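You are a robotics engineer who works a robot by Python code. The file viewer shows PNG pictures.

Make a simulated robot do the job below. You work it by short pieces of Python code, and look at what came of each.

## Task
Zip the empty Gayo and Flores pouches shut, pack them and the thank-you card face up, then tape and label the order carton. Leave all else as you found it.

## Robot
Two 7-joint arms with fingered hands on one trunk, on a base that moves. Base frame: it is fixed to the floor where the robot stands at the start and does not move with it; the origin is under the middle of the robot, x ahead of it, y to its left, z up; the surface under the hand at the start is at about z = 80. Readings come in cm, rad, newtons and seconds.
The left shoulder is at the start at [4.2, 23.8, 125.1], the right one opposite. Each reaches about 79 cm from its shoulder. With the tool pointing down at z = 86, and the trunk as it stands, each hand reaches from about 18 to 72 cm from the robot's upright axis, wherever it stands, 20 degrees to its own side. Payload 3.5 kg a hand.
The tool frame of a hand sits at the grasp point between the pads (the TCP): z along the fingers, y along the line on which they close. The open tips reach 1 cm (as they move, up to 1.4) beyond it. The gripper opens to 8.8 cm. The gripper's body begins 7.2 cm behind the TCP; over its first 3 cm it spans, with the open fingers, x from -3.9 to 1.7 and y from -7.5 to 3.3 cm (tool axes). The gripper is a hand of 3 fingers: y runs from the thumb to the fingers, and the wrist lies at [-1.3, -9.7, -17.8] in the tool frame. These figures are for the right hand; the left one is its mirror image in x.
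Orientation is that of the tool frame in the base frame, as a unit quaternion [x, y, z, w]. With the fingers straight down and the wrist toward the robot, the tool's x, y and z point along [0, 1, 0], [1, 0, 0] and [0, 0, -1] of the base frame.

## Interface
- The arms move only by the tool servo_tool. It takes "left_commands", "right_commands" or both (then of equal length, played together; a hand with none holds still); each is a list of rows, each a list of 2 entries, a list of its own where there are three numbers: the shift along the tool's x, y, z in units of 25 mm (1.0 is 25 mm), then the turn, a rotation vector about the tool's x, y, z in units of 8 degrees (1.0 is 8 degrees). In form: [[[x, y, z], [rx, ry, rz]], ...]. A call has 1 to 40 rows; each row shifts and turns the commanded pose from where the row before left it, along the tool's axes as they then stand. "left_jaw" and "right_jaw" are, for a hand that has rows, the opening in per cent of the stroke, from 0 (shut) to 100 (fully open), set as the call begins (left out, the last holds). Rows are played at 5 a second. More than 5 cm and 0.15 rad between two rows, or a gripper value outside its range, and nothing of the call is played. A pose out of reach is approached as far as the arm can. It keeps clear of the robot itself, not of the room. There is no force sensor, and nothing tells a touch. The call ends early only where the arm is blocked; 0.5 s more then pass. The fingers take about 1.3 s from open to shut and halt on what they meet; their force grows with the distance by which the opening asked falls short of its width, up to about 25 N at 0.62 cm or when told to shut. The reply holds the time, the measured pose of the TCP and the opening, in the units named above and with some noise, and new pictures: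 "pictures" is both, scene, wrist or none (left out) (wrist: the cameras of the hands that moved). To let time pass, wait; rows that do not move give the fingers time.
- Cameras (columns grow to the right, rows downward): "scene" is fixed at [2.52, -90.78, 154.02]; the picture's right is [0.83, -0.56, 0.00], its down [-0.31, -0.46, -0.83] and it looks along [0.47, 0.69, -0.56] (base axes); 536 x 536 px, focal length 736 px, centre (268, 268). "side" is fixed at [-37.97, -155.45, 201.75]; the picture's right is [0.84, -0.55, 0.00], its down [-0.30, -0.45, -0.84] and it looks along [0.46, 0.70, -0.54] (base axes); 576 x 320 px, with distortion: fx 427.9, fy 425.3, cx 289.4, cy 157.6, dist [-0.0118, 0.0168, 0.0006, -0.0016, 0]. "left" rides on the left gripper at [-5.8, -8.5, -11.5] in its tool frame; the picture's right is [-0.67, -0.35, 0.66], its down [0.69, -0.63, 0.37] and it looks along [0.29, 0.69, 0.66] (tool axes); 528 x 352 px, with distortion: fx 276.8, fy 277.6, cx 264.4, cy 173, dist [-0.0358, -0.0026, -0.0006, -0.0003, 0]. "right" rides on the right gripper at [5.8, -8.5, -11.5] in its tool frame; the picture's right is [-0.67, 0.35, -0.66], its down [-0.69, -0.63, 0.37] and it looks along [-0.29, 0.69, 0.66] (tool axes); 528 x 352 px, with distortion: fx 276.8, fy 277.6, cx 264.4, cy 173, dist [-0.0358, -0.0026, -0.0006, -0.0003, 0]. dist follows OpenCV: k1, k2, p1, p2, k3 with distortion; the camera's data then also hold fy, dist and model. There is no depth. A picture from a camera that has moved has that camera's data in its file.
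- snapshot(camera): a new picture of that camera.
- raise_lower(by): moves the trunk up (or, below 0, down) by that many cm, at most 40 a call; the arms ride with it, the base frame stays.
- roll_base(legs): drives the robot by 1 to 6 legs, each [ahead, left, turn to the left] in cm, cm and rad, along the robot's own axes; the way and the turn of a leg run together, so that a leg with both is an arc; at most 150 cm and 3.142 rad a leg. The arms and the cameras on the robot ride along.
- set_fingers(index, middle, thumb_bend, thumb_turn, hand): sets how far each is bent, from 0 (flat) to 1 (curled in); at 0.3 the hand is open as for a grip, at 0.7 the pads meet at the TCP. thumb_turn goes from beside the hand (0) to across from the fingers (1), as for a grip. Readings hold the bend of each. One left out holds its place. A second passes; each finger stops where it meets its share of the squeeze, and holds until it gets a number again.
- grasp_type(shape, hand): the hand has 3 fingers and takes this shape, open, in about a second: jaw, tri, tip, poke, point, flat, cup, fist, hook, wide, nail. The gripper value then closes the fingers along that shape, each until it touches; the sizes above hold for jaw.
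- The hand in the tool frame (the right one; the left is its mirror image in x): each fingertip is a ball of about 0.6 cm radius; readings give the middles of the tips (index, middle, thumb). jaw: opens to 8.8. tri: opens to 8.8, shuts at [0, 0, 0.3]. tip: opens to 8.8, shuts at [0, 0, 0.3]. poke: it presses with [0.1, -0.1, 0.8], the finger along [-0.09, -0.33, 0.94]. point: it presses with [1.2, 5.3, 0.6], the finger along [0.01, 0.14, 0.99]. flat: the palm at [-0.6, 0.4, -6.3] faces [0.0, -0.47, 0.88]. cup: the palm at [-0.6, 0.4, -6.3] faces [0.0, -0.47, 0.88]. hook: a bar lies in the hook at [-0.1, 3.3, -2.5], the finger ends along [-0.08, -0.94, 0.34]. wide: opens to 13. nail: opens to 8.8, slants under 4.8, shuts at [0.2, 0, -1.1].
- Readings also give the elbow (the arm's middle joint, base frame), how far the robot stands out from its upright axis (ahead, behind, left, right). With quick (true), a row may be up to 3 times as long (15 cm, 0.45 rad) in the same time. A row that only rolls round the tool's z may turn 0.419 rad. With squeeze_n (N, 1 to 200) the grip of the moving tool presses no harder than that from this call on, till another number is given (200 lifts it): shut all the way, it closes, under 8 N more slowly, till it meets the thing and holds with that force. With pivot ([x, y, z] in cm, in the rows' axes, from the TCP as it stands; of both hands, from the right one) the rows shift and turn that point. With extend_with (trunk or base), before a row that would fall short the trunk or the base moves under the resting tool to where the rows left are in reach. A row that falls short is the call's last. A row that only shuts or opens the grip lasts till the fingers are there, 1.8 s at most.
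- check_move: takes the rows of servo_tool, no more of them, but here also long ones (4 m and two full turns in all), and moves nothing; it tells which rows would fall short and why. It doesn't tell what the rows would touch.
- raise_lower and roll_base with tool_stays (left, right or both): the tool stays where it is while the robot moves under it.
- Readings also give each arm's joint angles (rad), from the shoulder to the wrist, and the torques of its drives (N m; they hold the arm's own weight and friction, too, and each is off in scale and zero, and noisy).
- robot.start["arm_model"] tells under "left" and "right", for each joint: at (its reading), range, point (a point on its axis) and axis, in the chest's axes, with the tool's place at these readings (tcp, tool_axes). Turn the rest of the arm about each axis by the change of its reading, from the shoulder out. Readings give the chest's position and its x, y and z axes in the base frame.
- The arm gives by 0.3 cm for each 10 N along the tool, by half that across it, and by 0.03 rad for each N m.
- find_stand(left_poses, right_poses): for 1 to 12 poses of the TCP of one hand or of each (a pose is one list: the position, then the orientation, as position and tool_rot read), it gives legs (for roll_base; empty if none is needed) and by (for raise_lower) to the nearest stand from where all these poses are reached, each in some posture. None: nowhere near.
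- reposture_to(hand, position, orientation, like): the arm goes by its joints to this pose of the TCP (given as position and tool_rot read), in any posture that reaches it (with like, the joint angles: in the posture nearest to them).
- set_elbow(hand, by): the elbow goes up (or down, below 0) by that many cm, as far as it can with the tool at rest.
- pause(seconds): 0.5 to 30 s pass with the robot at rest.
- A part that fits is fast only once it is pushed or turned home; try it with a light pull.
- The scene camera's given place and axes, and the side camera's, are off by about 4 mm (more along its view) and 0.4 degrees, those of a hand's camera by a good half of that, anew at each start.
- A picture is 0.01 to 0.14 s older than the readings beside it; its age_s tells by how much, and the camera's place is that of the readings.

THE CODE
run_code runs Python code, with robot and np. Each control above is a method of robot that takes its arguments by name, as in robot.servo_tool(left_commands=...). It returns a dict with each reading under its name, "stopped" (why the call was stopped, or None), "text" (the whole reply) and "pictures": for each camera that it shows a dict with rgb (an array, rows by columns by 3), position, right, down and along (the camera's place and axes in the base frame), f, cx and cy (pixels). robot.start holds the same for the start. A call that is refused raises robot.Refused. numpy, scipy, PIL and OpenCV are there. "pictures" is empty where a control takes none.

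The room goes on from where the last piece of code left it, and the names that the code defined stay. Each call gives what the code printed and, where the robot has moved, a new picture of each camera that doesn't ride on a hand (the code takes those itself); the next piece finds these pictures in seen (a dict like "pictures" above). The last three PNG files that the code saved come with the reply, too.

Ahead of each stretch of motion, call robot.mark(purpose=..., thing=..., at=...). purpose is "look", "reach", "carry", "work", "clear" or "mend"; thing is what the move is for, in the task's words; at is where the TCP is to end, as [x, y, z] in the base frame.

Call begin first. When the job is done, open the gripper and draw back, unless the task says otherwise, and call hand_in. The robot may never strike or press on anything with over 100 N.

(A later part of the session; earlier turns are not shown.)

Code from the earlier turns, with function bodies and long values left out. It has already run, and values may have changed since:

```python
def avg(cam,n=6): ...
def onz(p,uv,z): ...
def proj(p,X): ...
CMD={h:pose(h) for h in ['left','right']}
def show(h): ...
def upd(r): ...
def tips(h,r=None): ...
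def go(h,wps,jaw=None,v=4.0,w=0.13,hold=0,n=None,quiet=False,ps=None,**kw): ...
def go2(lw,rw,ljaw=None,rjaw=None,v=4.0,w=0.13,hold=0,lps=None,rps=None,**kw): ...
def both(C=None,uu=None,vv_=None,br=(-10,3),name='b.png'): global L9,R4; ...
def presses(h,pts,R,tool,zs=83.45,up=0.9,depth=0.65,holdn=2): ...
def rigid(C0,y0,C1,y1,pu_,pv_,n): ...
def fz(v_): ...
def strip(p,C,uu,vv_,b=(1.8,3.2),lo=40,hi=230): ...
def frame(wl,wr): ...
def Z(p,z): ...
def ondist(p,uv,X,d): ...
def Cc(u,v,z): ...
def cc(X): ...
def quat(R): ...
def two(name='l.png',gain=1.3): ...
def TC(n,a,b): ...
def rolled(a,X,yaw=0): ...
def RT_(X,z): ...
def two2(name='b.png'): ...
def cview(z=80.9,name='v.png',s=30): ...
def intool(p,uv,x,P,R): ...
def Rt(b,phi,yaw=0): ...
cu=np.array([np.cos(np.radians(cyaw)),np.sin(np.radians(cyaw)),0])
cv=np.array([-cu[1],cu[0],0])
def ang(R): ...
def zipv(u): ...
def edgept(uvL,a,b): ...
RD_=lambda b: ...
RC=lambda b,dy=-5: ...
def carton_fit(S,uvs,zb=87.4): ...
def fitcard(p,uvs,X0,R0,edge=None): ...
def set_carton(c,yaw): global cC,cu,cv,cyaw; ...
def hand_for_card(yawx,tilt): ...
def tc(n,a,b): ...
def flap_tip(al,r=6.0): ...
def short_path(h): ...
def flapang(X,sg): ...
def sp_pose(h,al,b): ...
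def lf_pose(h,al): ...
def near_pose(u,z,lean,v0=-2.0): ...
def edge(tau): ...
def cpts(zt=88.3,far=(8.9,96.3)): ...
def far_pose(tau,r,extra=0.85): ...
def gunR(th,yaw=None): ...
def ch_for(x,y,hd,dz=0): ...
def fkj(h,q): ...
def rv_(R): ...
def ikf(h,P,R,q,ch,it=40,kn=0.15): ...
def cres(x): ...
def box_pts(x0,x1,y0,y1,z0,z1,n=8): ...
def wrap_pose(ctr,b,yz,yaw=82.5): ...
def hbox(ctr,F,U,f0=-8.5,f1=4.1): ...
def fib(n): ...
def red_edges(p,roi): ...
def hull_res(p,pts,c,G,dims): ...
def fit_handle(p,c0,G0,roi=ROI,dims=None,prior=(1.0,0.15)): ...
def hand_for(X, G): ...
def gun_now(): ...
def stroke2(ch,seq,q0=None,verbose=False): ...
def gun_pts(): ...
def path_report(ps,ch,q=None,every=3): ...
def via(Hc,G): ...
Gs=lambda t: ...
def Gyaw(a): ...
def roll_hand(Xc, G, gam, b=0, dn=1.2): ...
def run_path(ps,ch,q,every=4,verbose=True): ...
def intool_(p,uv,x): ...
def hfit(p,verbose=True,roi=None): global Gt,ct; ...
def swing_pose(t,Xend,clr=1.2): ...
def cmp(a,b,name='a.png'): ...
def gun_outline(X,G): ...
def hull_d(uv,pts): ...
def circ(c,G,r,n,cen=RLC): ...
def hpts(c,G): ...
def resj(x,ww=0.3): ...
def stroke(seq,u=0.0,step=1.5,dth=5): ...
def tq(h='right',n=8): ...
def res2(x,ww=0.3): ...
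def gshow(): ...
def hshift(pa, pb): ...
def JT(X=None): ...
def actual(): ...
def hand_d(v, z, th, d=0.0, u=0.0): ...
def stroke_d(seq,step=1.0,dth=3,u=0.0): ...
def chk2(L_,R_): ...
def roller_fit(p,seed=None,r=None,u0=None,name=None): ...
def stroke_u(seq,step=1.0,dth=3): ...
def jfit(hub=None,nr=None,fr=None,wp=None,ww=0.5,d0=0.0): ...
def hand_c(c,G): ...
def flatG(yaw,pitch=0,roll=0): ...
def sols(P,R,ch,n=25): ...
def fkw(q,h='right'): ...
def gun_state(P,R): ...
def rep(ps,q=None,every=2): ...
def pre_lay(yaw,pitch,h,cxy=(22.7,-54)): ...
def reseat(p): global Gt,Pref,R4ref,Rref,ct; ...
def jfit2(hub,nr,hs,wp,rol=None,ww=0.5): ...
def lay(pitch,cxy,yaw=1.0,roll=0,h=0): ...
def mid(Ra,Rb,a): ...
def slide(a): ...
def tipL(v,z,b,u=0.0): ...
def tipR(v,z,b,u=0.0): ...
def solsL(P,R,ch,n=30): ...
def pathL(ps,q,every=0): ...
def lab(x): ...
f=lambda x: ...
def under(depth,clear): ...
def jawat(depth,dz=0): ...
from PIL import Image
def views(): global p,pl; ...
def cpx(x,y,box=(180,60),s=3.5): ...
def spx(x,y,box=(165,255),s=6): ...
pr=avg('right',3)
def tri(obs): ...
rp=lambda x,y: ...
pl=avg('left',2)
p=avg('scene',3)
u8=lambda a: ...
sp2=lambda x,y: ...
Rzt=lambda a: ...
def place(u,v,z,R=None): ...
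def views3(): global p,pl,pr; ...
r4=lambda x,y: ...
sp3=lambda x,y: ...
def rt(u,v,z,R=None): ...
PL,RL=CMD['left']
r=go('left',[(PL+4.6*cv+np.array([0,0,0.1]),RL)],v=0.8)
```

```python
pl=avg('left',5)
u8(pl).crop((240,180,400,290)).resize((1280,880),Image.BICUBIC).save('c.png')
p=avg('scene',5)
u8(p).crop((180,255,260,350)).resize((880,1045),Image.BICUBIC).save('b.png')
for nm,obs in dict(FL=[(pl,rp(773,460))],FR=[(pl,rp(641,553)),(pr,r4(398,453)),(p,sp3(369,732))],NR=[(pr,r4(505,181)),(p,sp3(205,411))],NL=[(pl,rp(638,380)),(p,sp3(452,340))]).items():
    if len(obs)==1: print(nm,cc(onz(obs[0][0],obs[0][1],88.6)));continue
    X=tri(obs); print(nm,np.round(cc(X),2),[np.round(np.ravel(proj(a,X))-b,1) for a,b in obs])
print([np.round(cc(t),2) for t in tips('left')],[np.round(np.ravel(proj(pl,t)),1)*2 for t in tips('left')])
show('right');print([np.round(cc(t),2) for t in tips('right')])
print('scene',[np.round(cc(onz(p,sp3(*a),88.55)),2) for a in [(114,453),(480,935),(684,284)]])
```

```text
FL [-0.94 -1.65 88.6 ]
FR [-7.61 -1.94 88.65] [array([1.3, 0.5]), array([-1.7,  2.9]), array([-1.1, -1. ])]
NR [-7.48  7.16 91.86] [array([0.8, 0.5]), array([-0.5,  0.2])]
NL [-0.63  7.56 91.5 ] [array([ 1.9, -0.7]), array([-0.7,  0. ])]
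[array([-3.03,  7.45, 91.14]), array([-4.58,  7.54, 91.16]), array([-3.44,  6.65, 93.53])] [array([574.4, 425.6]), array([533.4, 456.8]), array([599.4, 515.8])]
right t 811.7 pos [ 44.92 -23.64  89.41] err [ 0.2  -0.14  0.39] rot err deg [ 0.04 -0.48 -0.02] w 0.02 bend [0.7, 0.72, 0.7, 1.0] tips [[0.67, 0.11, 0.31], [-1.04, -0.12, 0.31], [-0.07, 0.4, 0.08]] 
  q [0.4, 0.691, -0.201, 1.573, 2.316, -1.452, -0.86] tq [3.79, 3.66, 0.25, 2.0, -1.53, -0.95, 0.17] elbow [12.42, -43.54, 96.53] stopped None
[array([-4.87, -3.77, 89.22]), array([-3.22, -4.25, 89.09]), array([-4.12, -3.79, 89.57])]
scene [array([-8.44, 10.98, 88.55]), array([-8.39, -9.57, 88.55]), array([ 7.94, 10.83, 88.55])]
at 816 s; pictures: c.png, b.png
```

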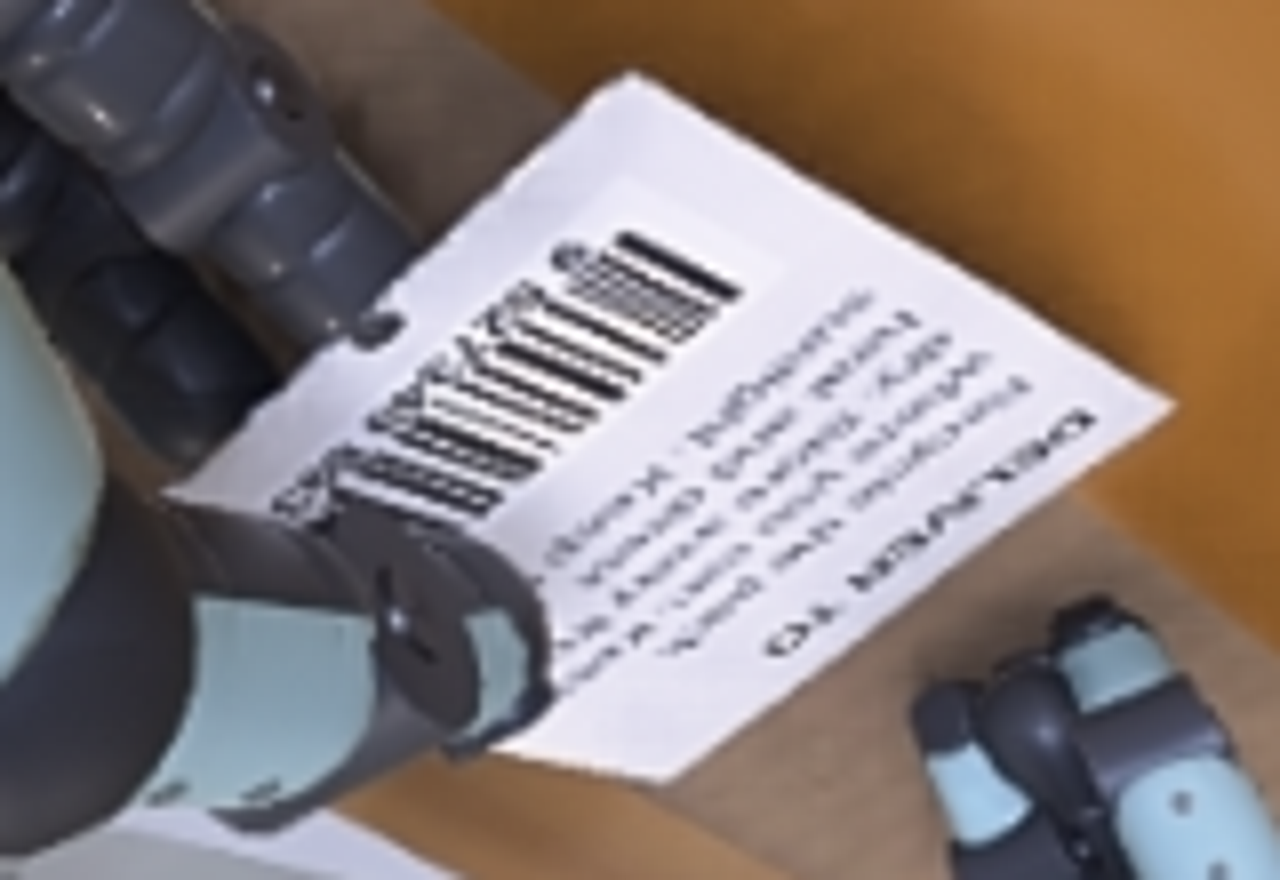

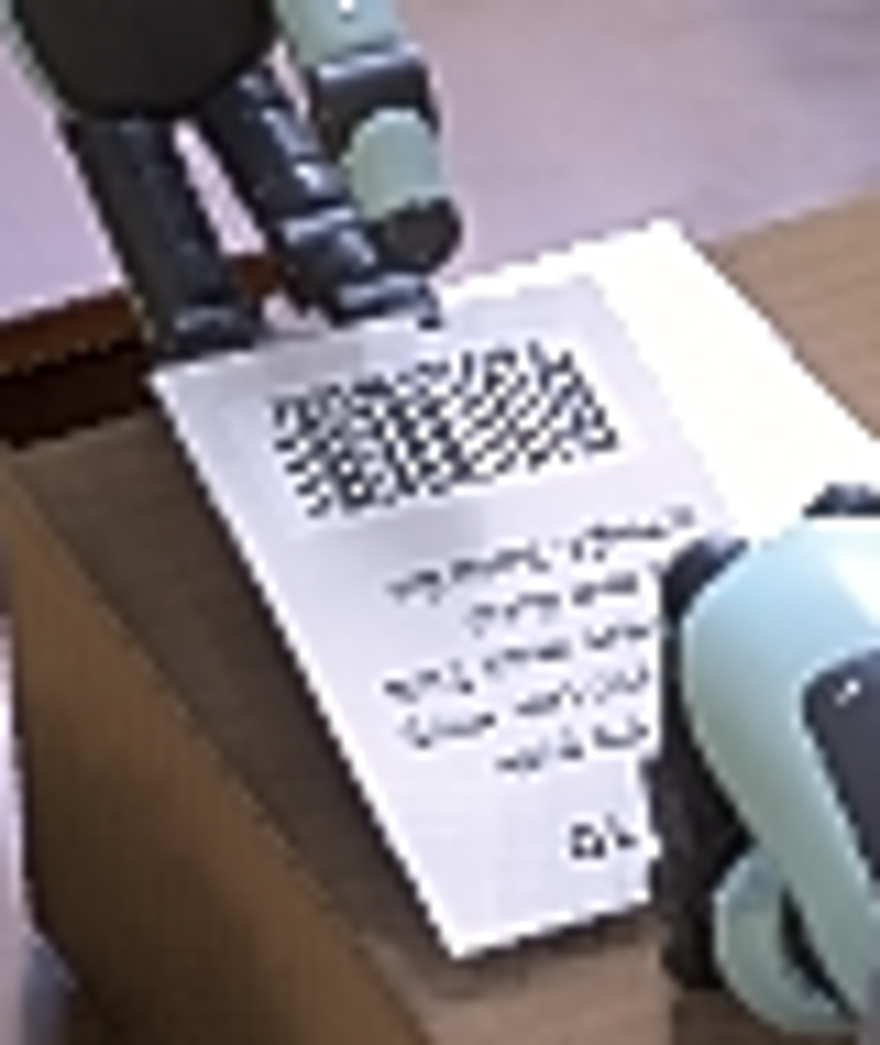

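```python
PL2,RL2=CMD['left']
robot.mark(purpose='mend',thing='slide the label back to the middle of the flap',at=[round(float(x),1) for x in PL2-3.1*cv])
r=go2([(PL2,RL2),(PL2-1.2*cv,RL2),(PL2-3.1*cv-0.05*cu,RL2)],[rt(-4.3,-3.9,89.9),rt(-4.3,-3.6,90.8),rt(-4.3,-3.0,91.0)],v=0.6)
views3()
```

```text
left t 818.5 pos [ 46.12 -15.17  91.28] err [-0.24  0.06 -0.15] rot err deg [ 0.09 -0.24  0.  ] w 1.2 bend [0.71, 0.71, 0.6, 1.0] tips [[-0.62, 0.3, 0.24], [0.96, 0.39, 0.17], [0.05, -2.23, 0.33]] 
  q [2.089, 0.283, -2.464, 1.562, -2.157, -0.485, 1.244] tq [13.14, 5.54, 2.06, -2.87, -0.02, -0.19, 0.03] elbow [37.83, 12.34, 129.67] stopped None
right t 818.5 pos [ 44.93 -22.69  91.05] err [ 0.12 -0.09 -0.12] rot err deg [-0.11  0.02 -0.  ] w 0.02 bend [0.71, 0.72, 0.7, 1.0] tips [[0.5, 0.08, 0.35], [-1.07, -0.02, 0.25], [-0.16, 0.4, -0.05]] 
  q [0.417, 0.707, -0.211, 1.628, 2.299, -1.424, -0.798] tq [7.58, 3.91, 5.27, 4.41, 0.72, 0.25, 0.07] elbow [12.65, -43.78, 96.91] stopped None
at 819 s; pictures: scene, side, c.png, b.png, r.png
```

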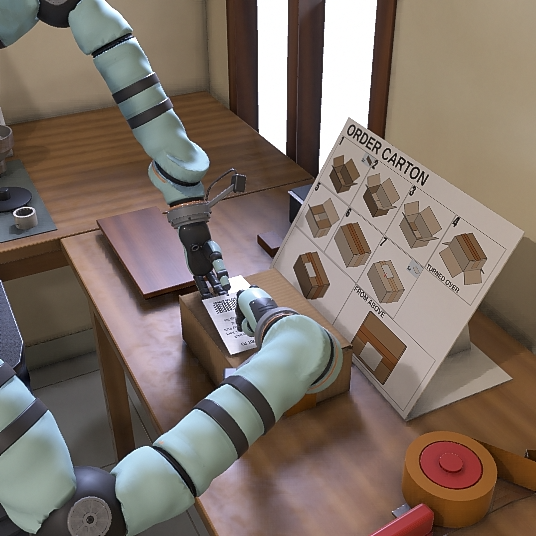

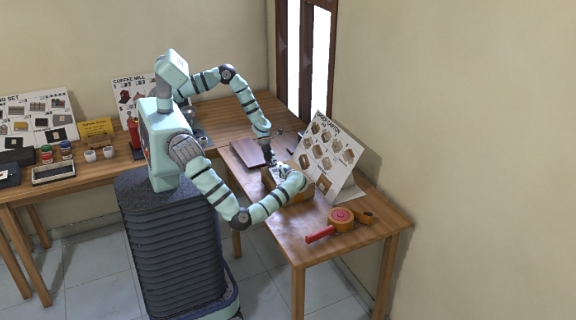

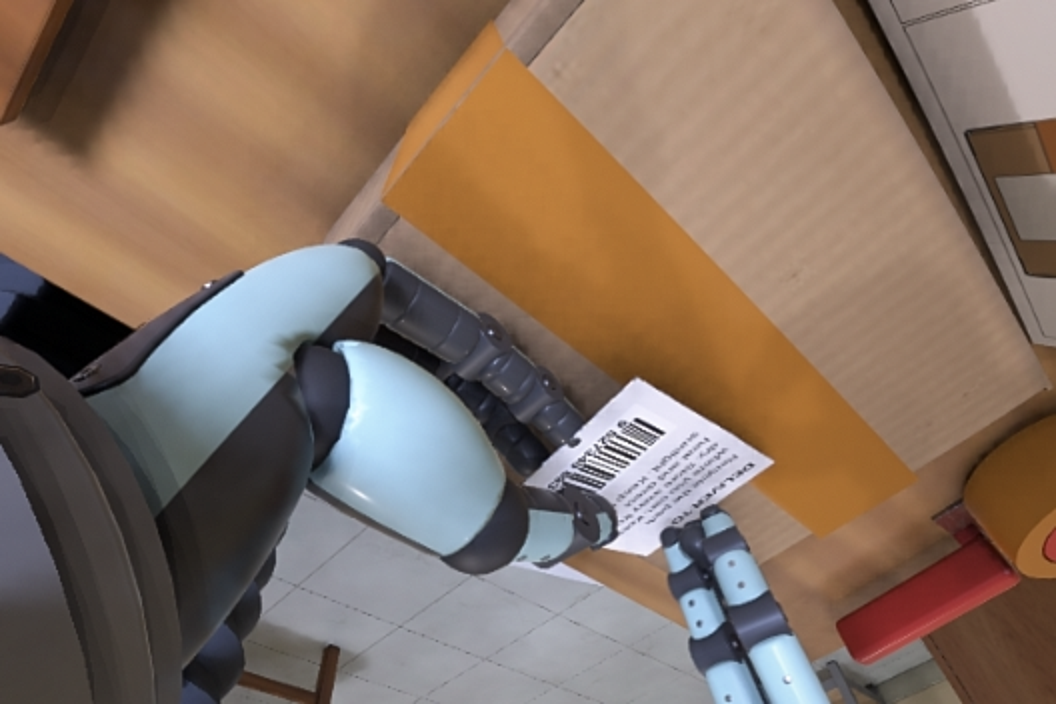

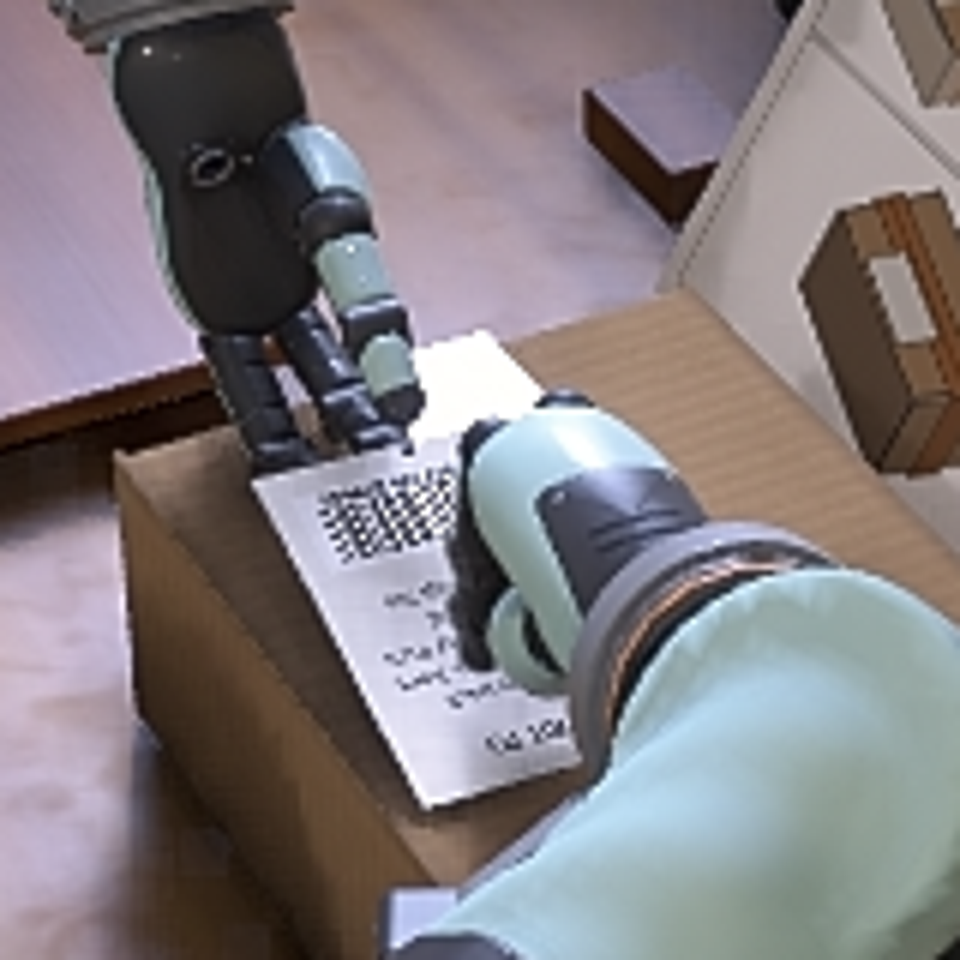

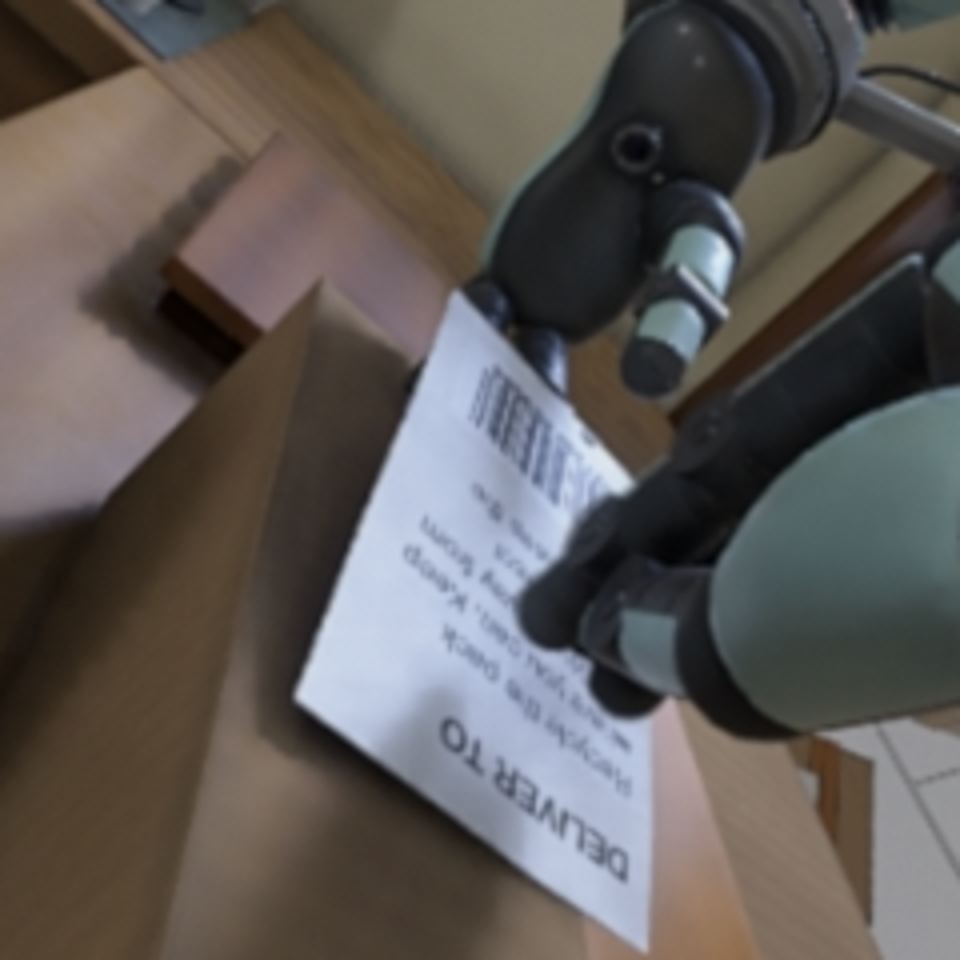

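```python
for nm,obs in dict(FL=[(pl,rp(775,462)),(pr,r4(647,952))],FR=[(pl,rp(643,556)),(pr,r4(296,697)),(p,sp3(423,810))],NR=[(pr,r4(456,287)),(p,sp3(250,481))],NL=[(pl,rp(636,377))]).items():
    if len(obs)==1: print(nm,cc(onz(obs[0][0],obs[0][1],91.35)));continue
    X=tri(obs); print(nm,np.round(cc(X),2),[np.round(np.ravel(proj(a,X))-b,1) for a,b in obs])
print('right cam',[np.round(cc(onz(pr,r4(*a),88.55)),2) for a in [(647,952),(296,697),(320,280),(163,950),(582,915),(760,950)]])
print('left cam',[np.round(cc(onz(pl,rp(*a),88.55)),2) for a in [(775,462),(643,556),(382,201),(818,538),(507,48),(917,482),(1049,388)]])
print('scene',[np.round(cc(onz(p,sp3(*a),88.55)),2) for a in [(423,810),(577,764),(114,453),(432,885)]])
```

```text
FL [-0.97 -4.79 88.58] [array([-1.5, -0.2]), array([1.6, 0.8])]
FR [-7.66 -5.03 88.75] [array([-0.2,  0.8]), array([-3. ,  6.2]), array([-0.7, -1.8])]
NR [-7.74  3.71 92.1 ] [array([0.1, 0. ]), array([-0.,  0.])]
NL [-0.7   4.54 91.35]
right cam [array([-1.07, -4.76, 88.55]), array([-7.41, -4.17, 88.55]), array([-8.43, 11.03, 88.55]), array([-8.37, -8.44, 88.55]), array([-2.44, -4.83, 88.55]), array([ 2.39, -2.99, 88.55])]
left cam [array([-0.91, -4.94, 88.55]), array([-7.74, -5.23, 88.55]), array([-2.14, 11.64, 88.55]), array([ -2.31, -10.8 ,  88.55]), array([ 2.51, 11.61, 88.55]), array([  2.27, -11.07,  88.55]), array([  8.  , -10.42,  88.55])]
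scene [array([-7.65, -5.2 , 88.55]), array([-3.83, -5.44, 88.55]), array([-8.44, 10.98, 88.55]), array([-8.59, -7.59, 88.55])]
at 819 s; pictures: none, as the robot has not moved
```

```python
robot.mark(purpose='work',thing='press the end of the label onto the carton',at=[round(float(x),1) for x in rt(-4.35,-2.8,88.8)[0]])
r=go('right',[rt(-4.35,-2.8,89.9),rt(-4.35,-2.8,88.8)],v=0.4,hold=2)
print([np.round(cc(t),2) for t in tips('right')]); show('left')
views3()
```

```text
right t 821.5 pos [ 44.8  -22.54  89.51] err [ 0.02 -0.14  0.54] rot err deg [ 0.29 -0.52 -0.03] w 0.02 bend [0.7, 0.72, 0.7, 1.0] tips [[0.55, 0.12, 0.32], [-1.04, -0.15, 0.31], [-0.12, 0.61, 0.11]] 
  q [0.403, 0.677, -0.213, 1.59, 2.292, -1.429, -0.85] tq [3.12, 4.15, 0.01, 0.2, -2.64, -1.03, -0.06] elbow [12.44, -43.43, 96.1] stopped None
[array([-4.98, -2.69, 89.32]), array([-3.45, -3.19, 89.17]), array([-4.27, -2.53, 89.77])]
left t 821.5 pos [ 46.04 -15.03  91.38] err [-0.32  0.2  -0.05] rot err deg [ 0.25 -0.25 -0.  ] w 1.2 bend [0.71, 0.71, 0.6, 1.0] tips [[-0.62, 0.3, 0.24], [0.96, 0.39, 0.17], [0.05, -2.23, 0.33]] 
  q [2.086, 0.279, -2.468, 1.555, -2.157, -0.489, 1.25] tq [13.72, 6.33, 1.94, -2.24, -0.03, -0.05, 0.02] elbow [37.88, 12.35, 129.47] stopped None
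at 822 s; pictures: scene, side, c.png, b.png, r.png
```

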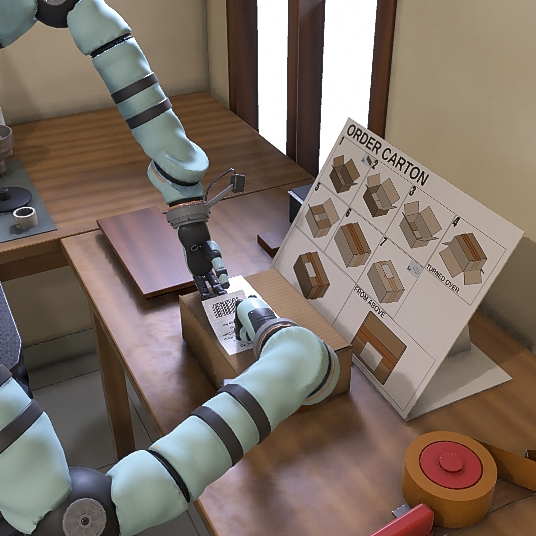

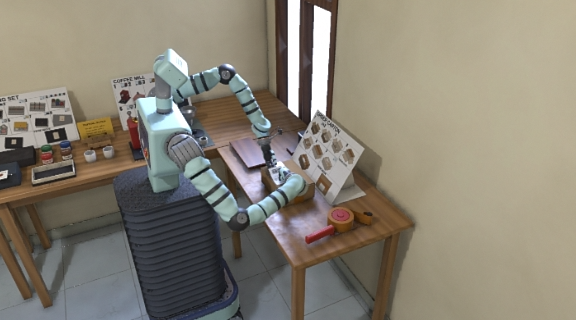

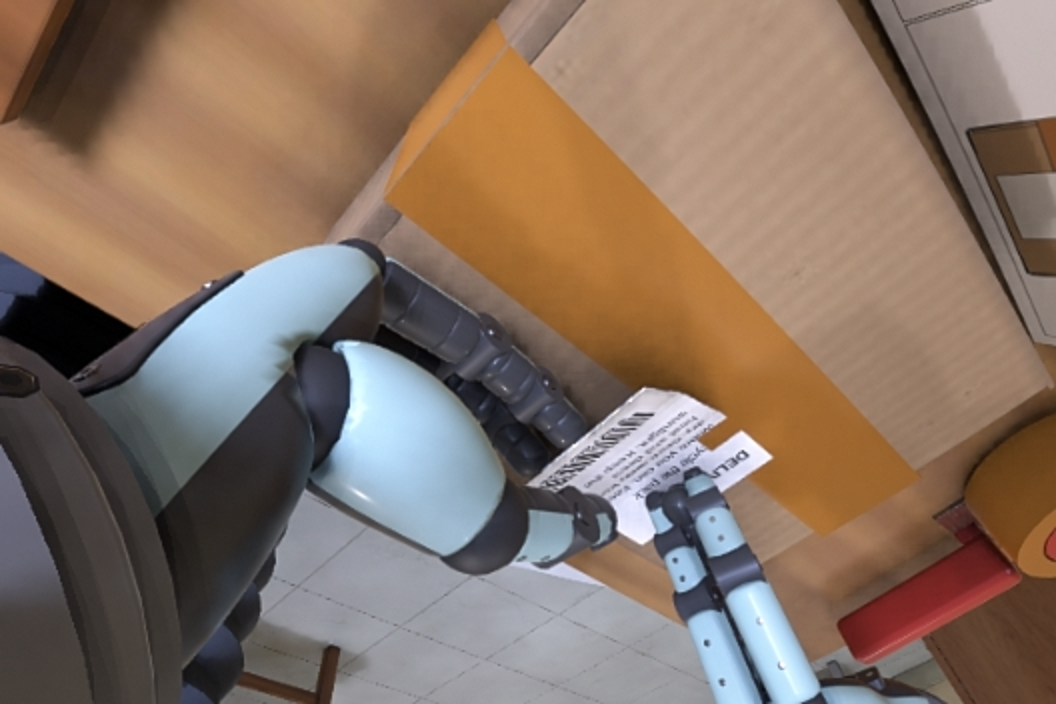

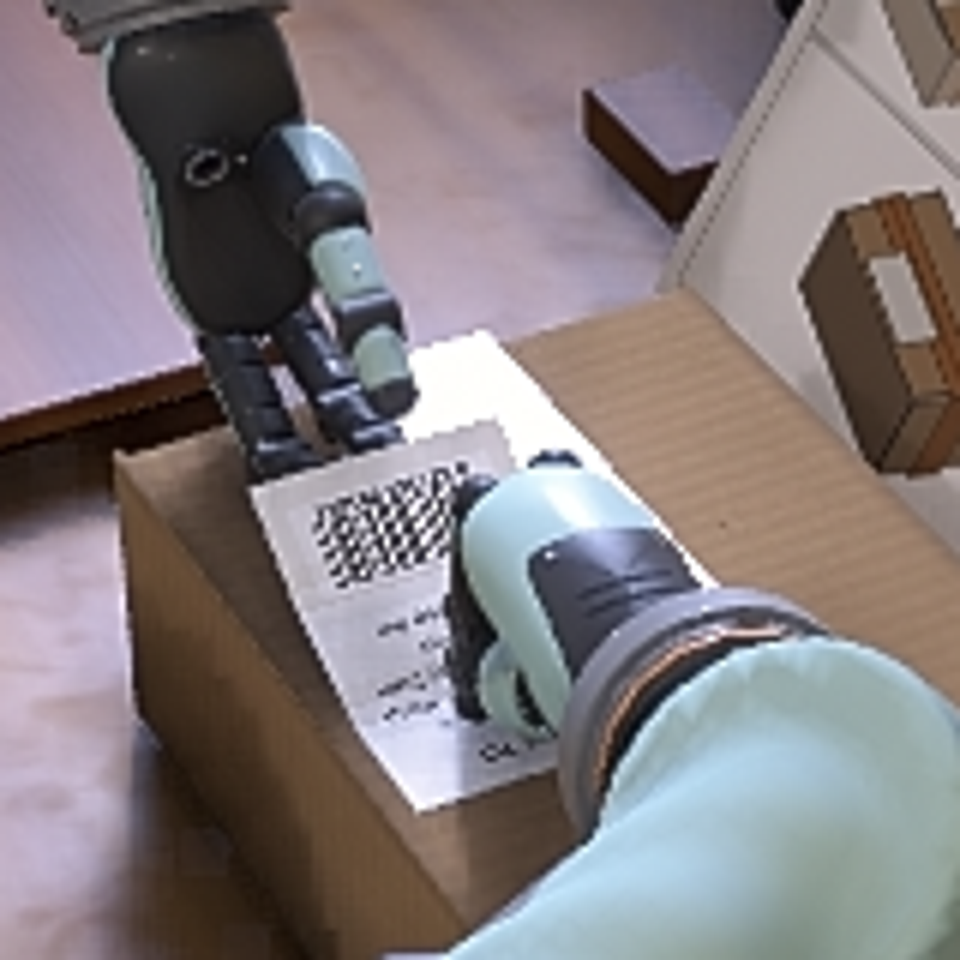

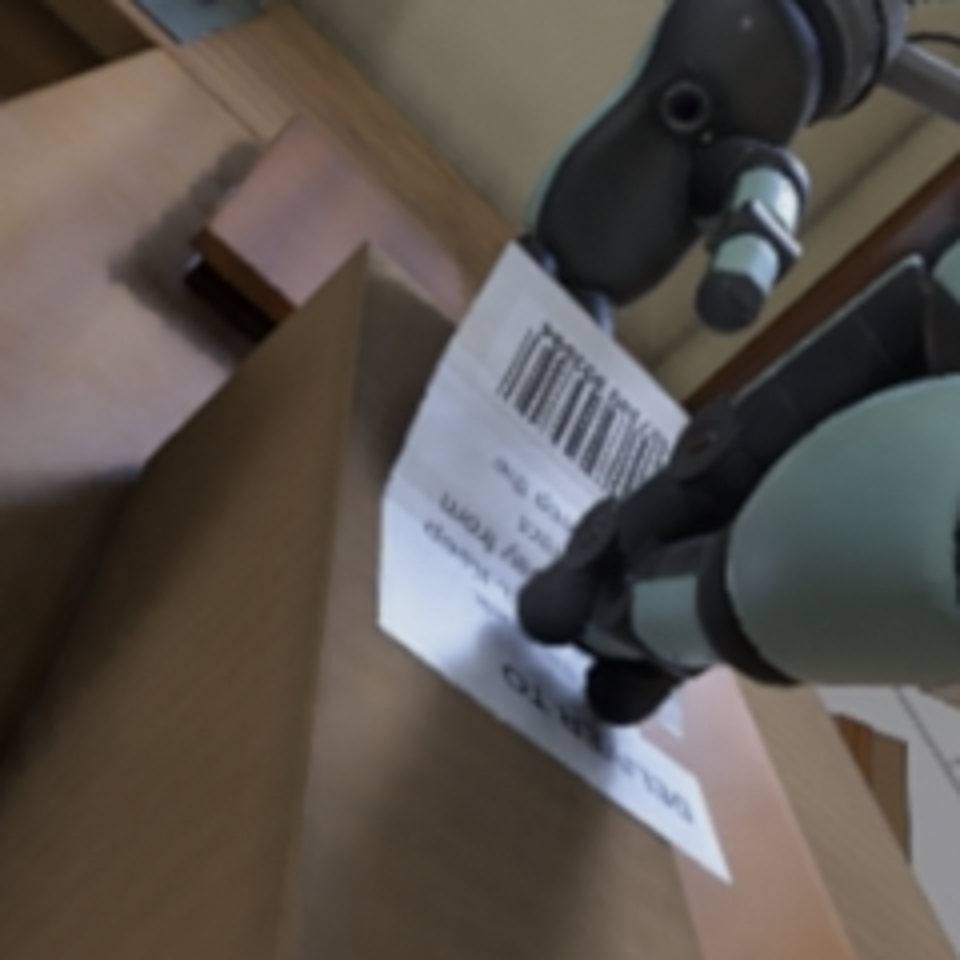

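```python
PL3,RL3=CMD['left']
robot.mark(purpose='clear',thing='left fingers away from the label',at=[round(float(x),1) for x in PL3+7*cv+np.array([0,0,3])])
r=go('left',[(PL3+1.5*cv,RL3)],v=0.4)
views3()
```

```text
left t 823.8 pos [ 46.27 -13.56  91.46] err [-0.24  0.18  0.03] rot err deg [ 0.25 -0.25 -0.  ] w 1.54 bend [0.71, 0.71, 0.6, 1.0] tips [[-0.62, 0.3, 0.24], [0.96, 0.39, 0.17], [0.16, -2.57, 0.18]] 
  q [2.07, 0.333, -2.457, 1.588, -2.208, -0.473, 1.239] tq [13.31, 5.46, 2.1, -2.61, 0.0, -0.12, 0.04] elbow [38.3, 13.92, 129.42] stopped None
at 825 s; pictures: scene, side, c.png, b.png, r.png
```

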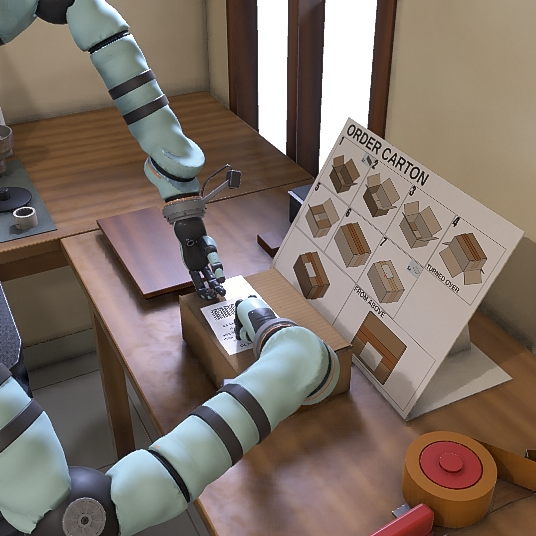

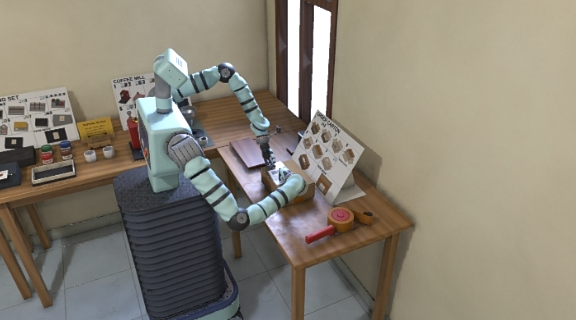

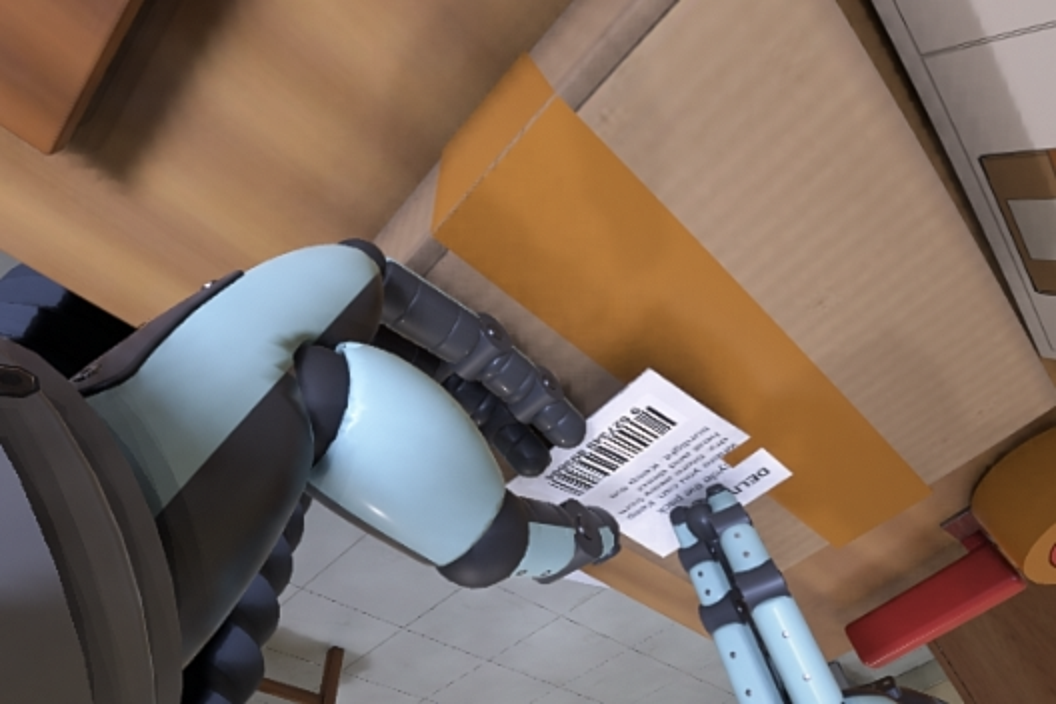

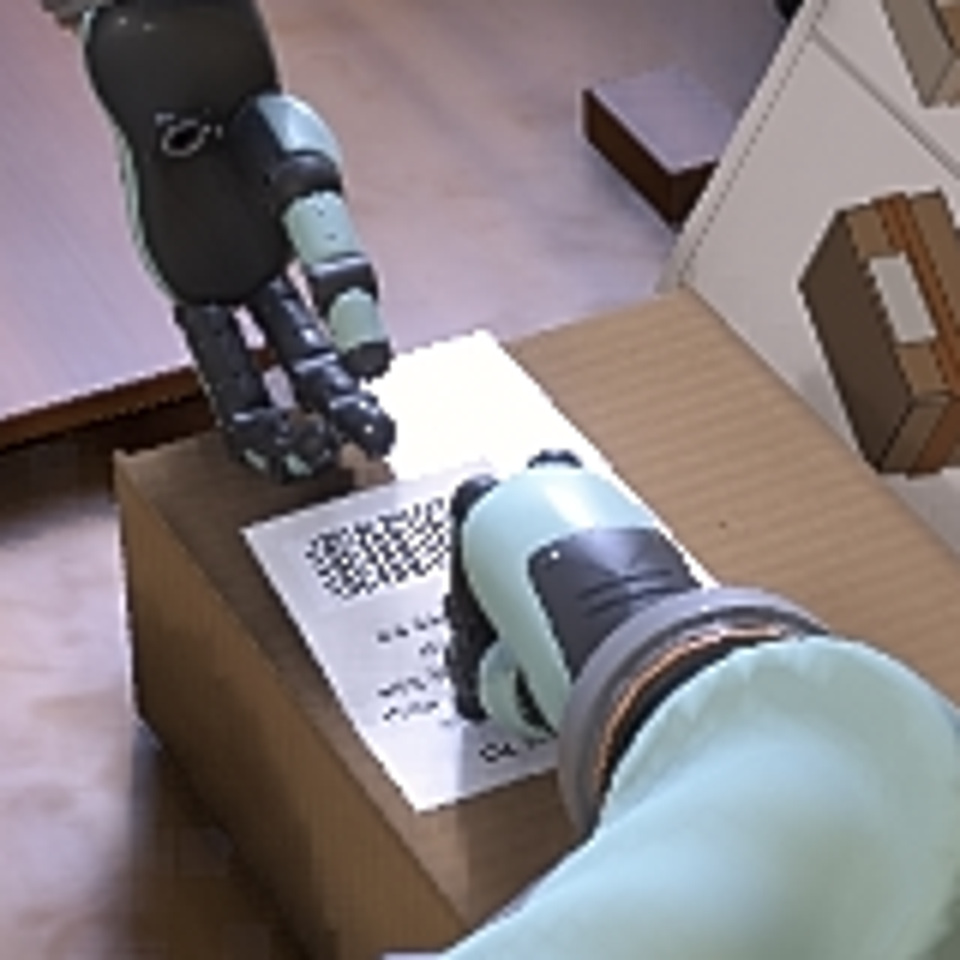

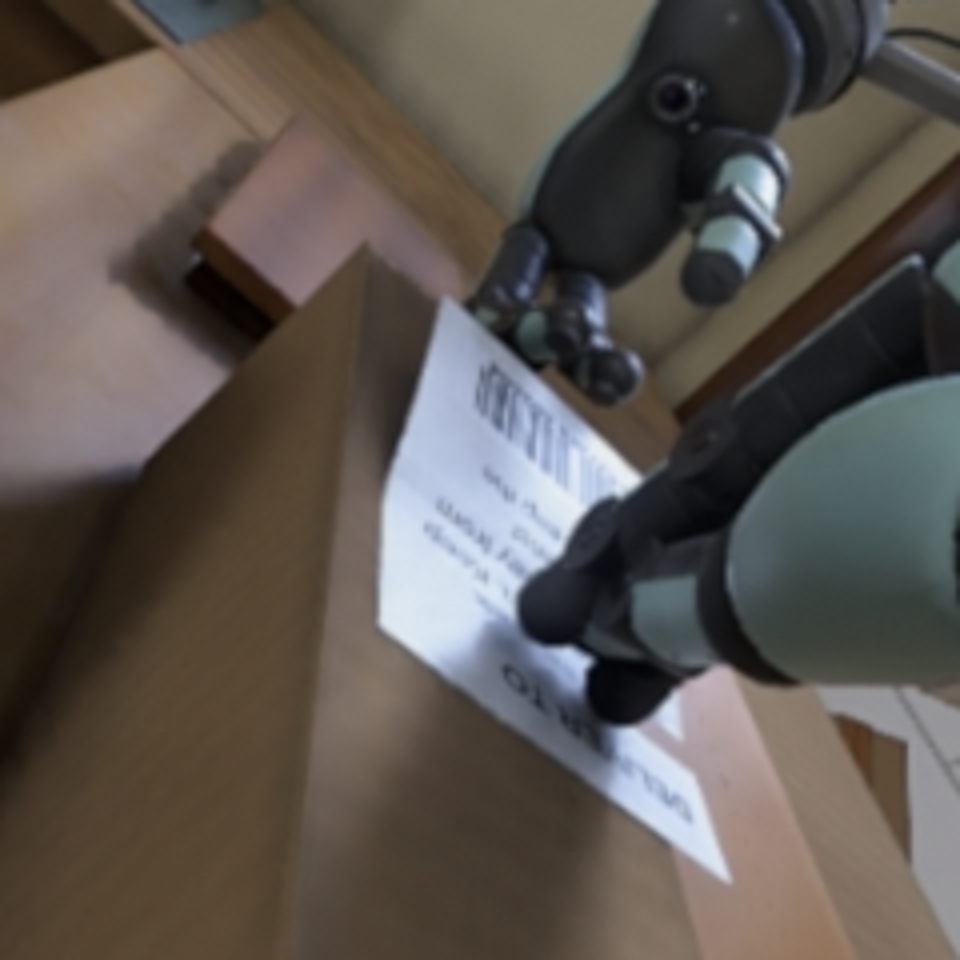

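```python
PL4,RL4=CMD['left']
robot.mark(purpose='work',thing='press the label flat on the carton',at=[round(float(x),1) for x in rt(-4.35,0.2,88.8)[0]])
r=go2([(PL4+3*cv+np.array([0,0,1.2]),RL4),(PL4+6*cv+np.array([0,0,3.5]),RL4),(PL4+7.5*cv+np.array([0,0,5.]),RL4)],[rt(-4.35,-2.8,90.1),rt(-4.35,-1.2,90.6),rt(-4.35,0.2,90.5)],v=1.0)
views3()
```

```text
left t 827.5 pos [47.11 -6.25 96.51] err [-0.15  0.03  0.08] rot err deg [ 0.25 -0.25 -0.  ] w 1.54 bend [0.71, 0.71, 0.6, 1.0] tips [[-0.62, 0.3, 0.24], [0.91, 0.4, 0.22], [0.16, -2.57, 0.18]] 
  q [2.204, 0.539, -2.562, 1.773, -2.232, -0.569, 1.211] tq [12.4, 4.0, 2.21, -2.65, 0.07, -0.15, 0.0] elbow [37.18, 19.53, 135.0] stopped None
right t 827.5 pos [ 45.22 -19.57  90.59] err [ 0.13 -0.15 -0.08] rot err deg [-0.09  0.12  0.03] w 0.02 bend [0.71, 0.72, 0.7, 1.0] tips [[0.49, 0.06, 0.23], [-0.85, -0.11, 0.17], [-0.15, 0.52, -0.01]] 
  q [0.428, 0.654, -0.255, 1.658, 2.21, -1.363, -0.778] tq [7.75, 3.57, 5.09, 4.64, 0.67, 0.22, 0.04] elbow [13.5, -42.86, 95.98] stopped None
at 828 s; pictures: scene, side, c.png, b.png, r.png
```

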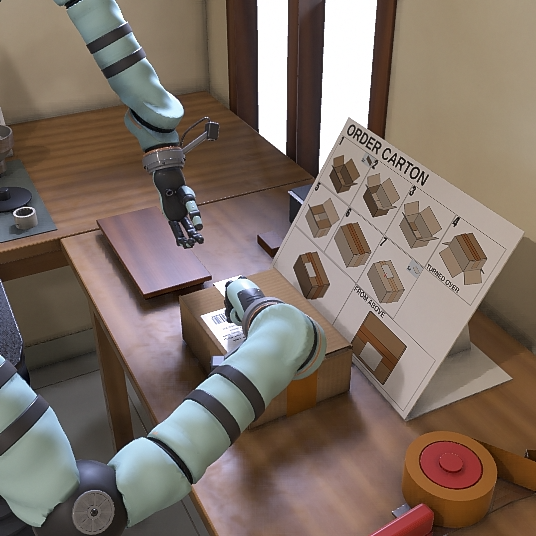

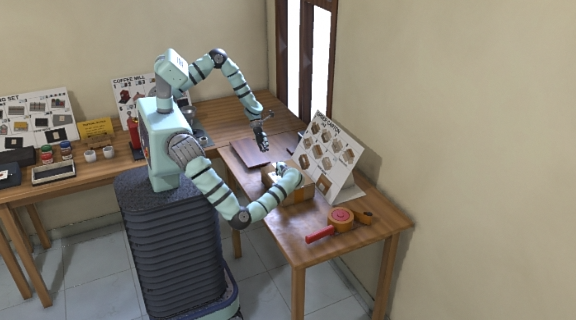

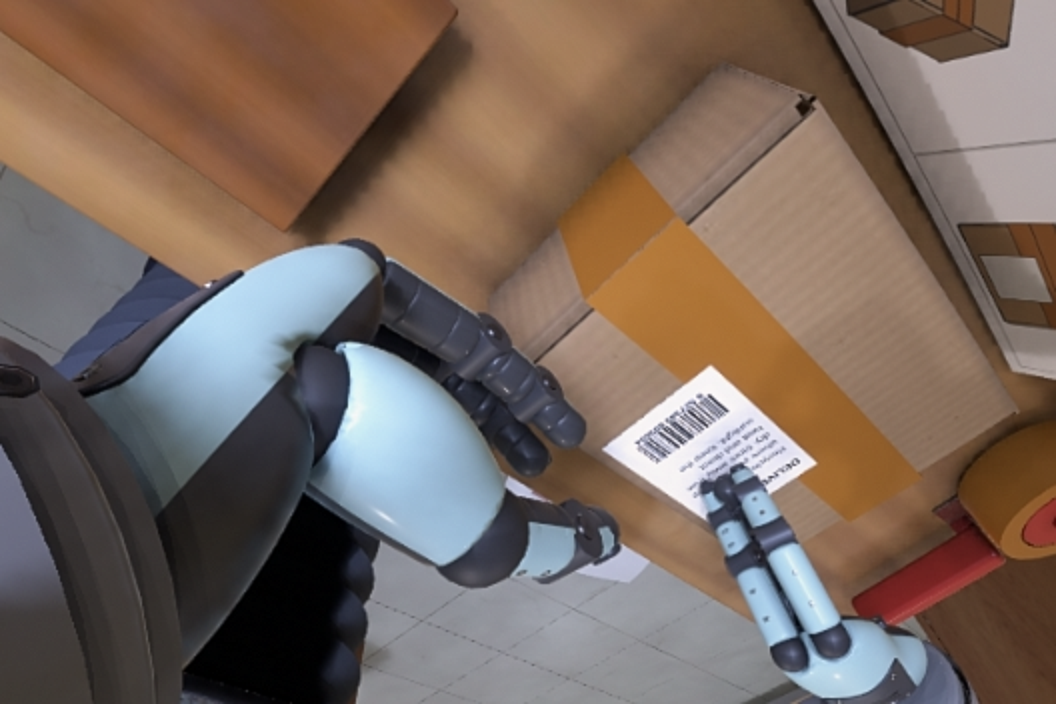

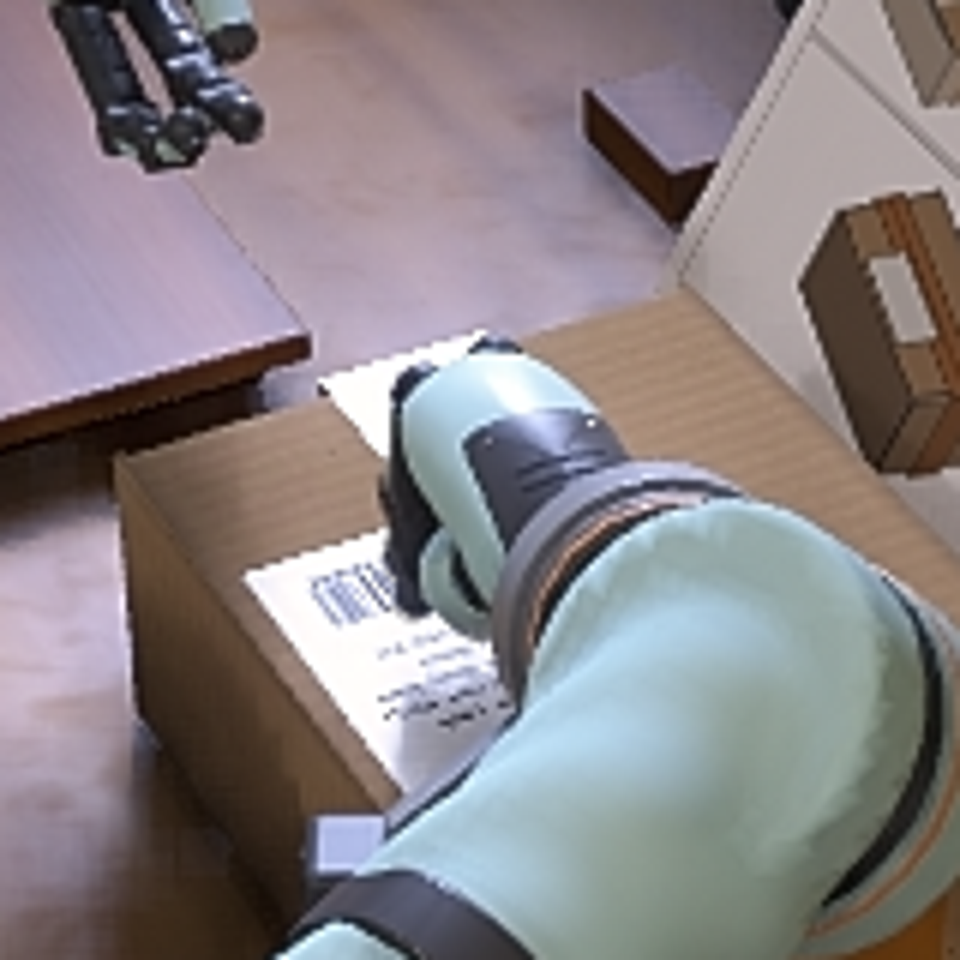

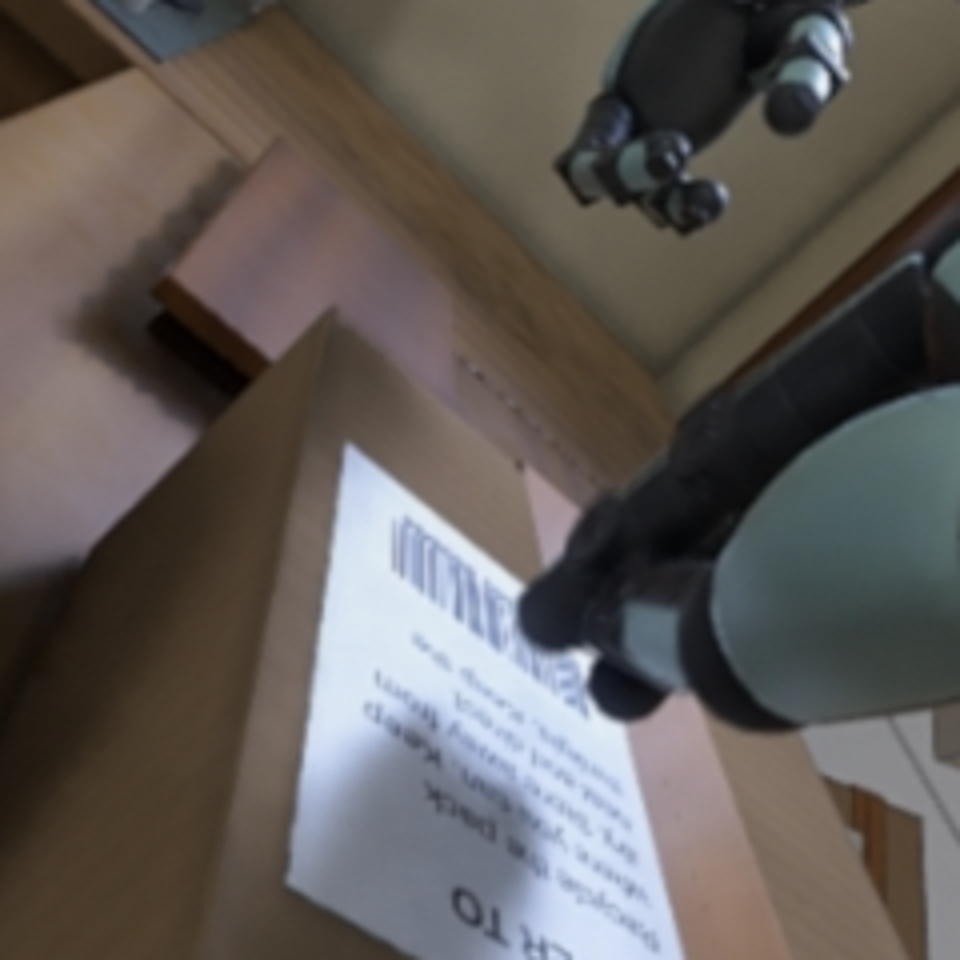

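```python
def pats(pts,first_up=False,zp=88.85,zu=90.0):
    ps=[]
    for k,(u,v) in enumerate(pts):
        if k>0 or first_up:
            pu,pv=pts[k-1] if k>0 else first_up
            ps+= [rt(pu,pv,89.7)]
            n=int(np.ceil(np.hypot(u-pu,v-pv)/2.2))
            for j in range(1,n+1): ps.append(rt(pu+(u-pu)*j/n,pv+(v-pv)*j/n,zu))
        ps+=[rt(u,v,89.4),rt(u,v,zp),rt(u,v,zp),rt(u,v,zp),rt(u,v,zp)]
    return ps
ps=pats([(-4.35,0.1),(-4.35,3.4)])
print(len(ps))
r=go('right',None,ps=ps)
print([np.round(cc(t),2) for t in tips('right')])
views3()
```

```text
13
right t 833.0 pos [ 45.56 -16.39  89.59] err [ 0.15 -0.16  0.57] rot err deg [ 0.07 -0.3   0.15] w 0.02 bend [0.7, 0.75, 0.33, 1.0] tips [[0.61, 0.13, 0.32], [-0.83, -0.79, 0.0], [-0.11, 0.49, 0.11]] 
  q [0.44, 0.59, -0.3, 1.655, 2.122, -1.307, -0.784] tq [3.4, 3.35, -0.16, 0.73, -2.16, -1.13, 0.0] elbow [14.19, -40.88, 95.47] stopped None
[array([-4.9 ,  3.52, 89.4 ]), array([-3.65,  2.35, 89.14]), array([-4.16,  3.57, 89.78])]
at 834 s; pictures: scene, side, c.png, b.png, r.png
```

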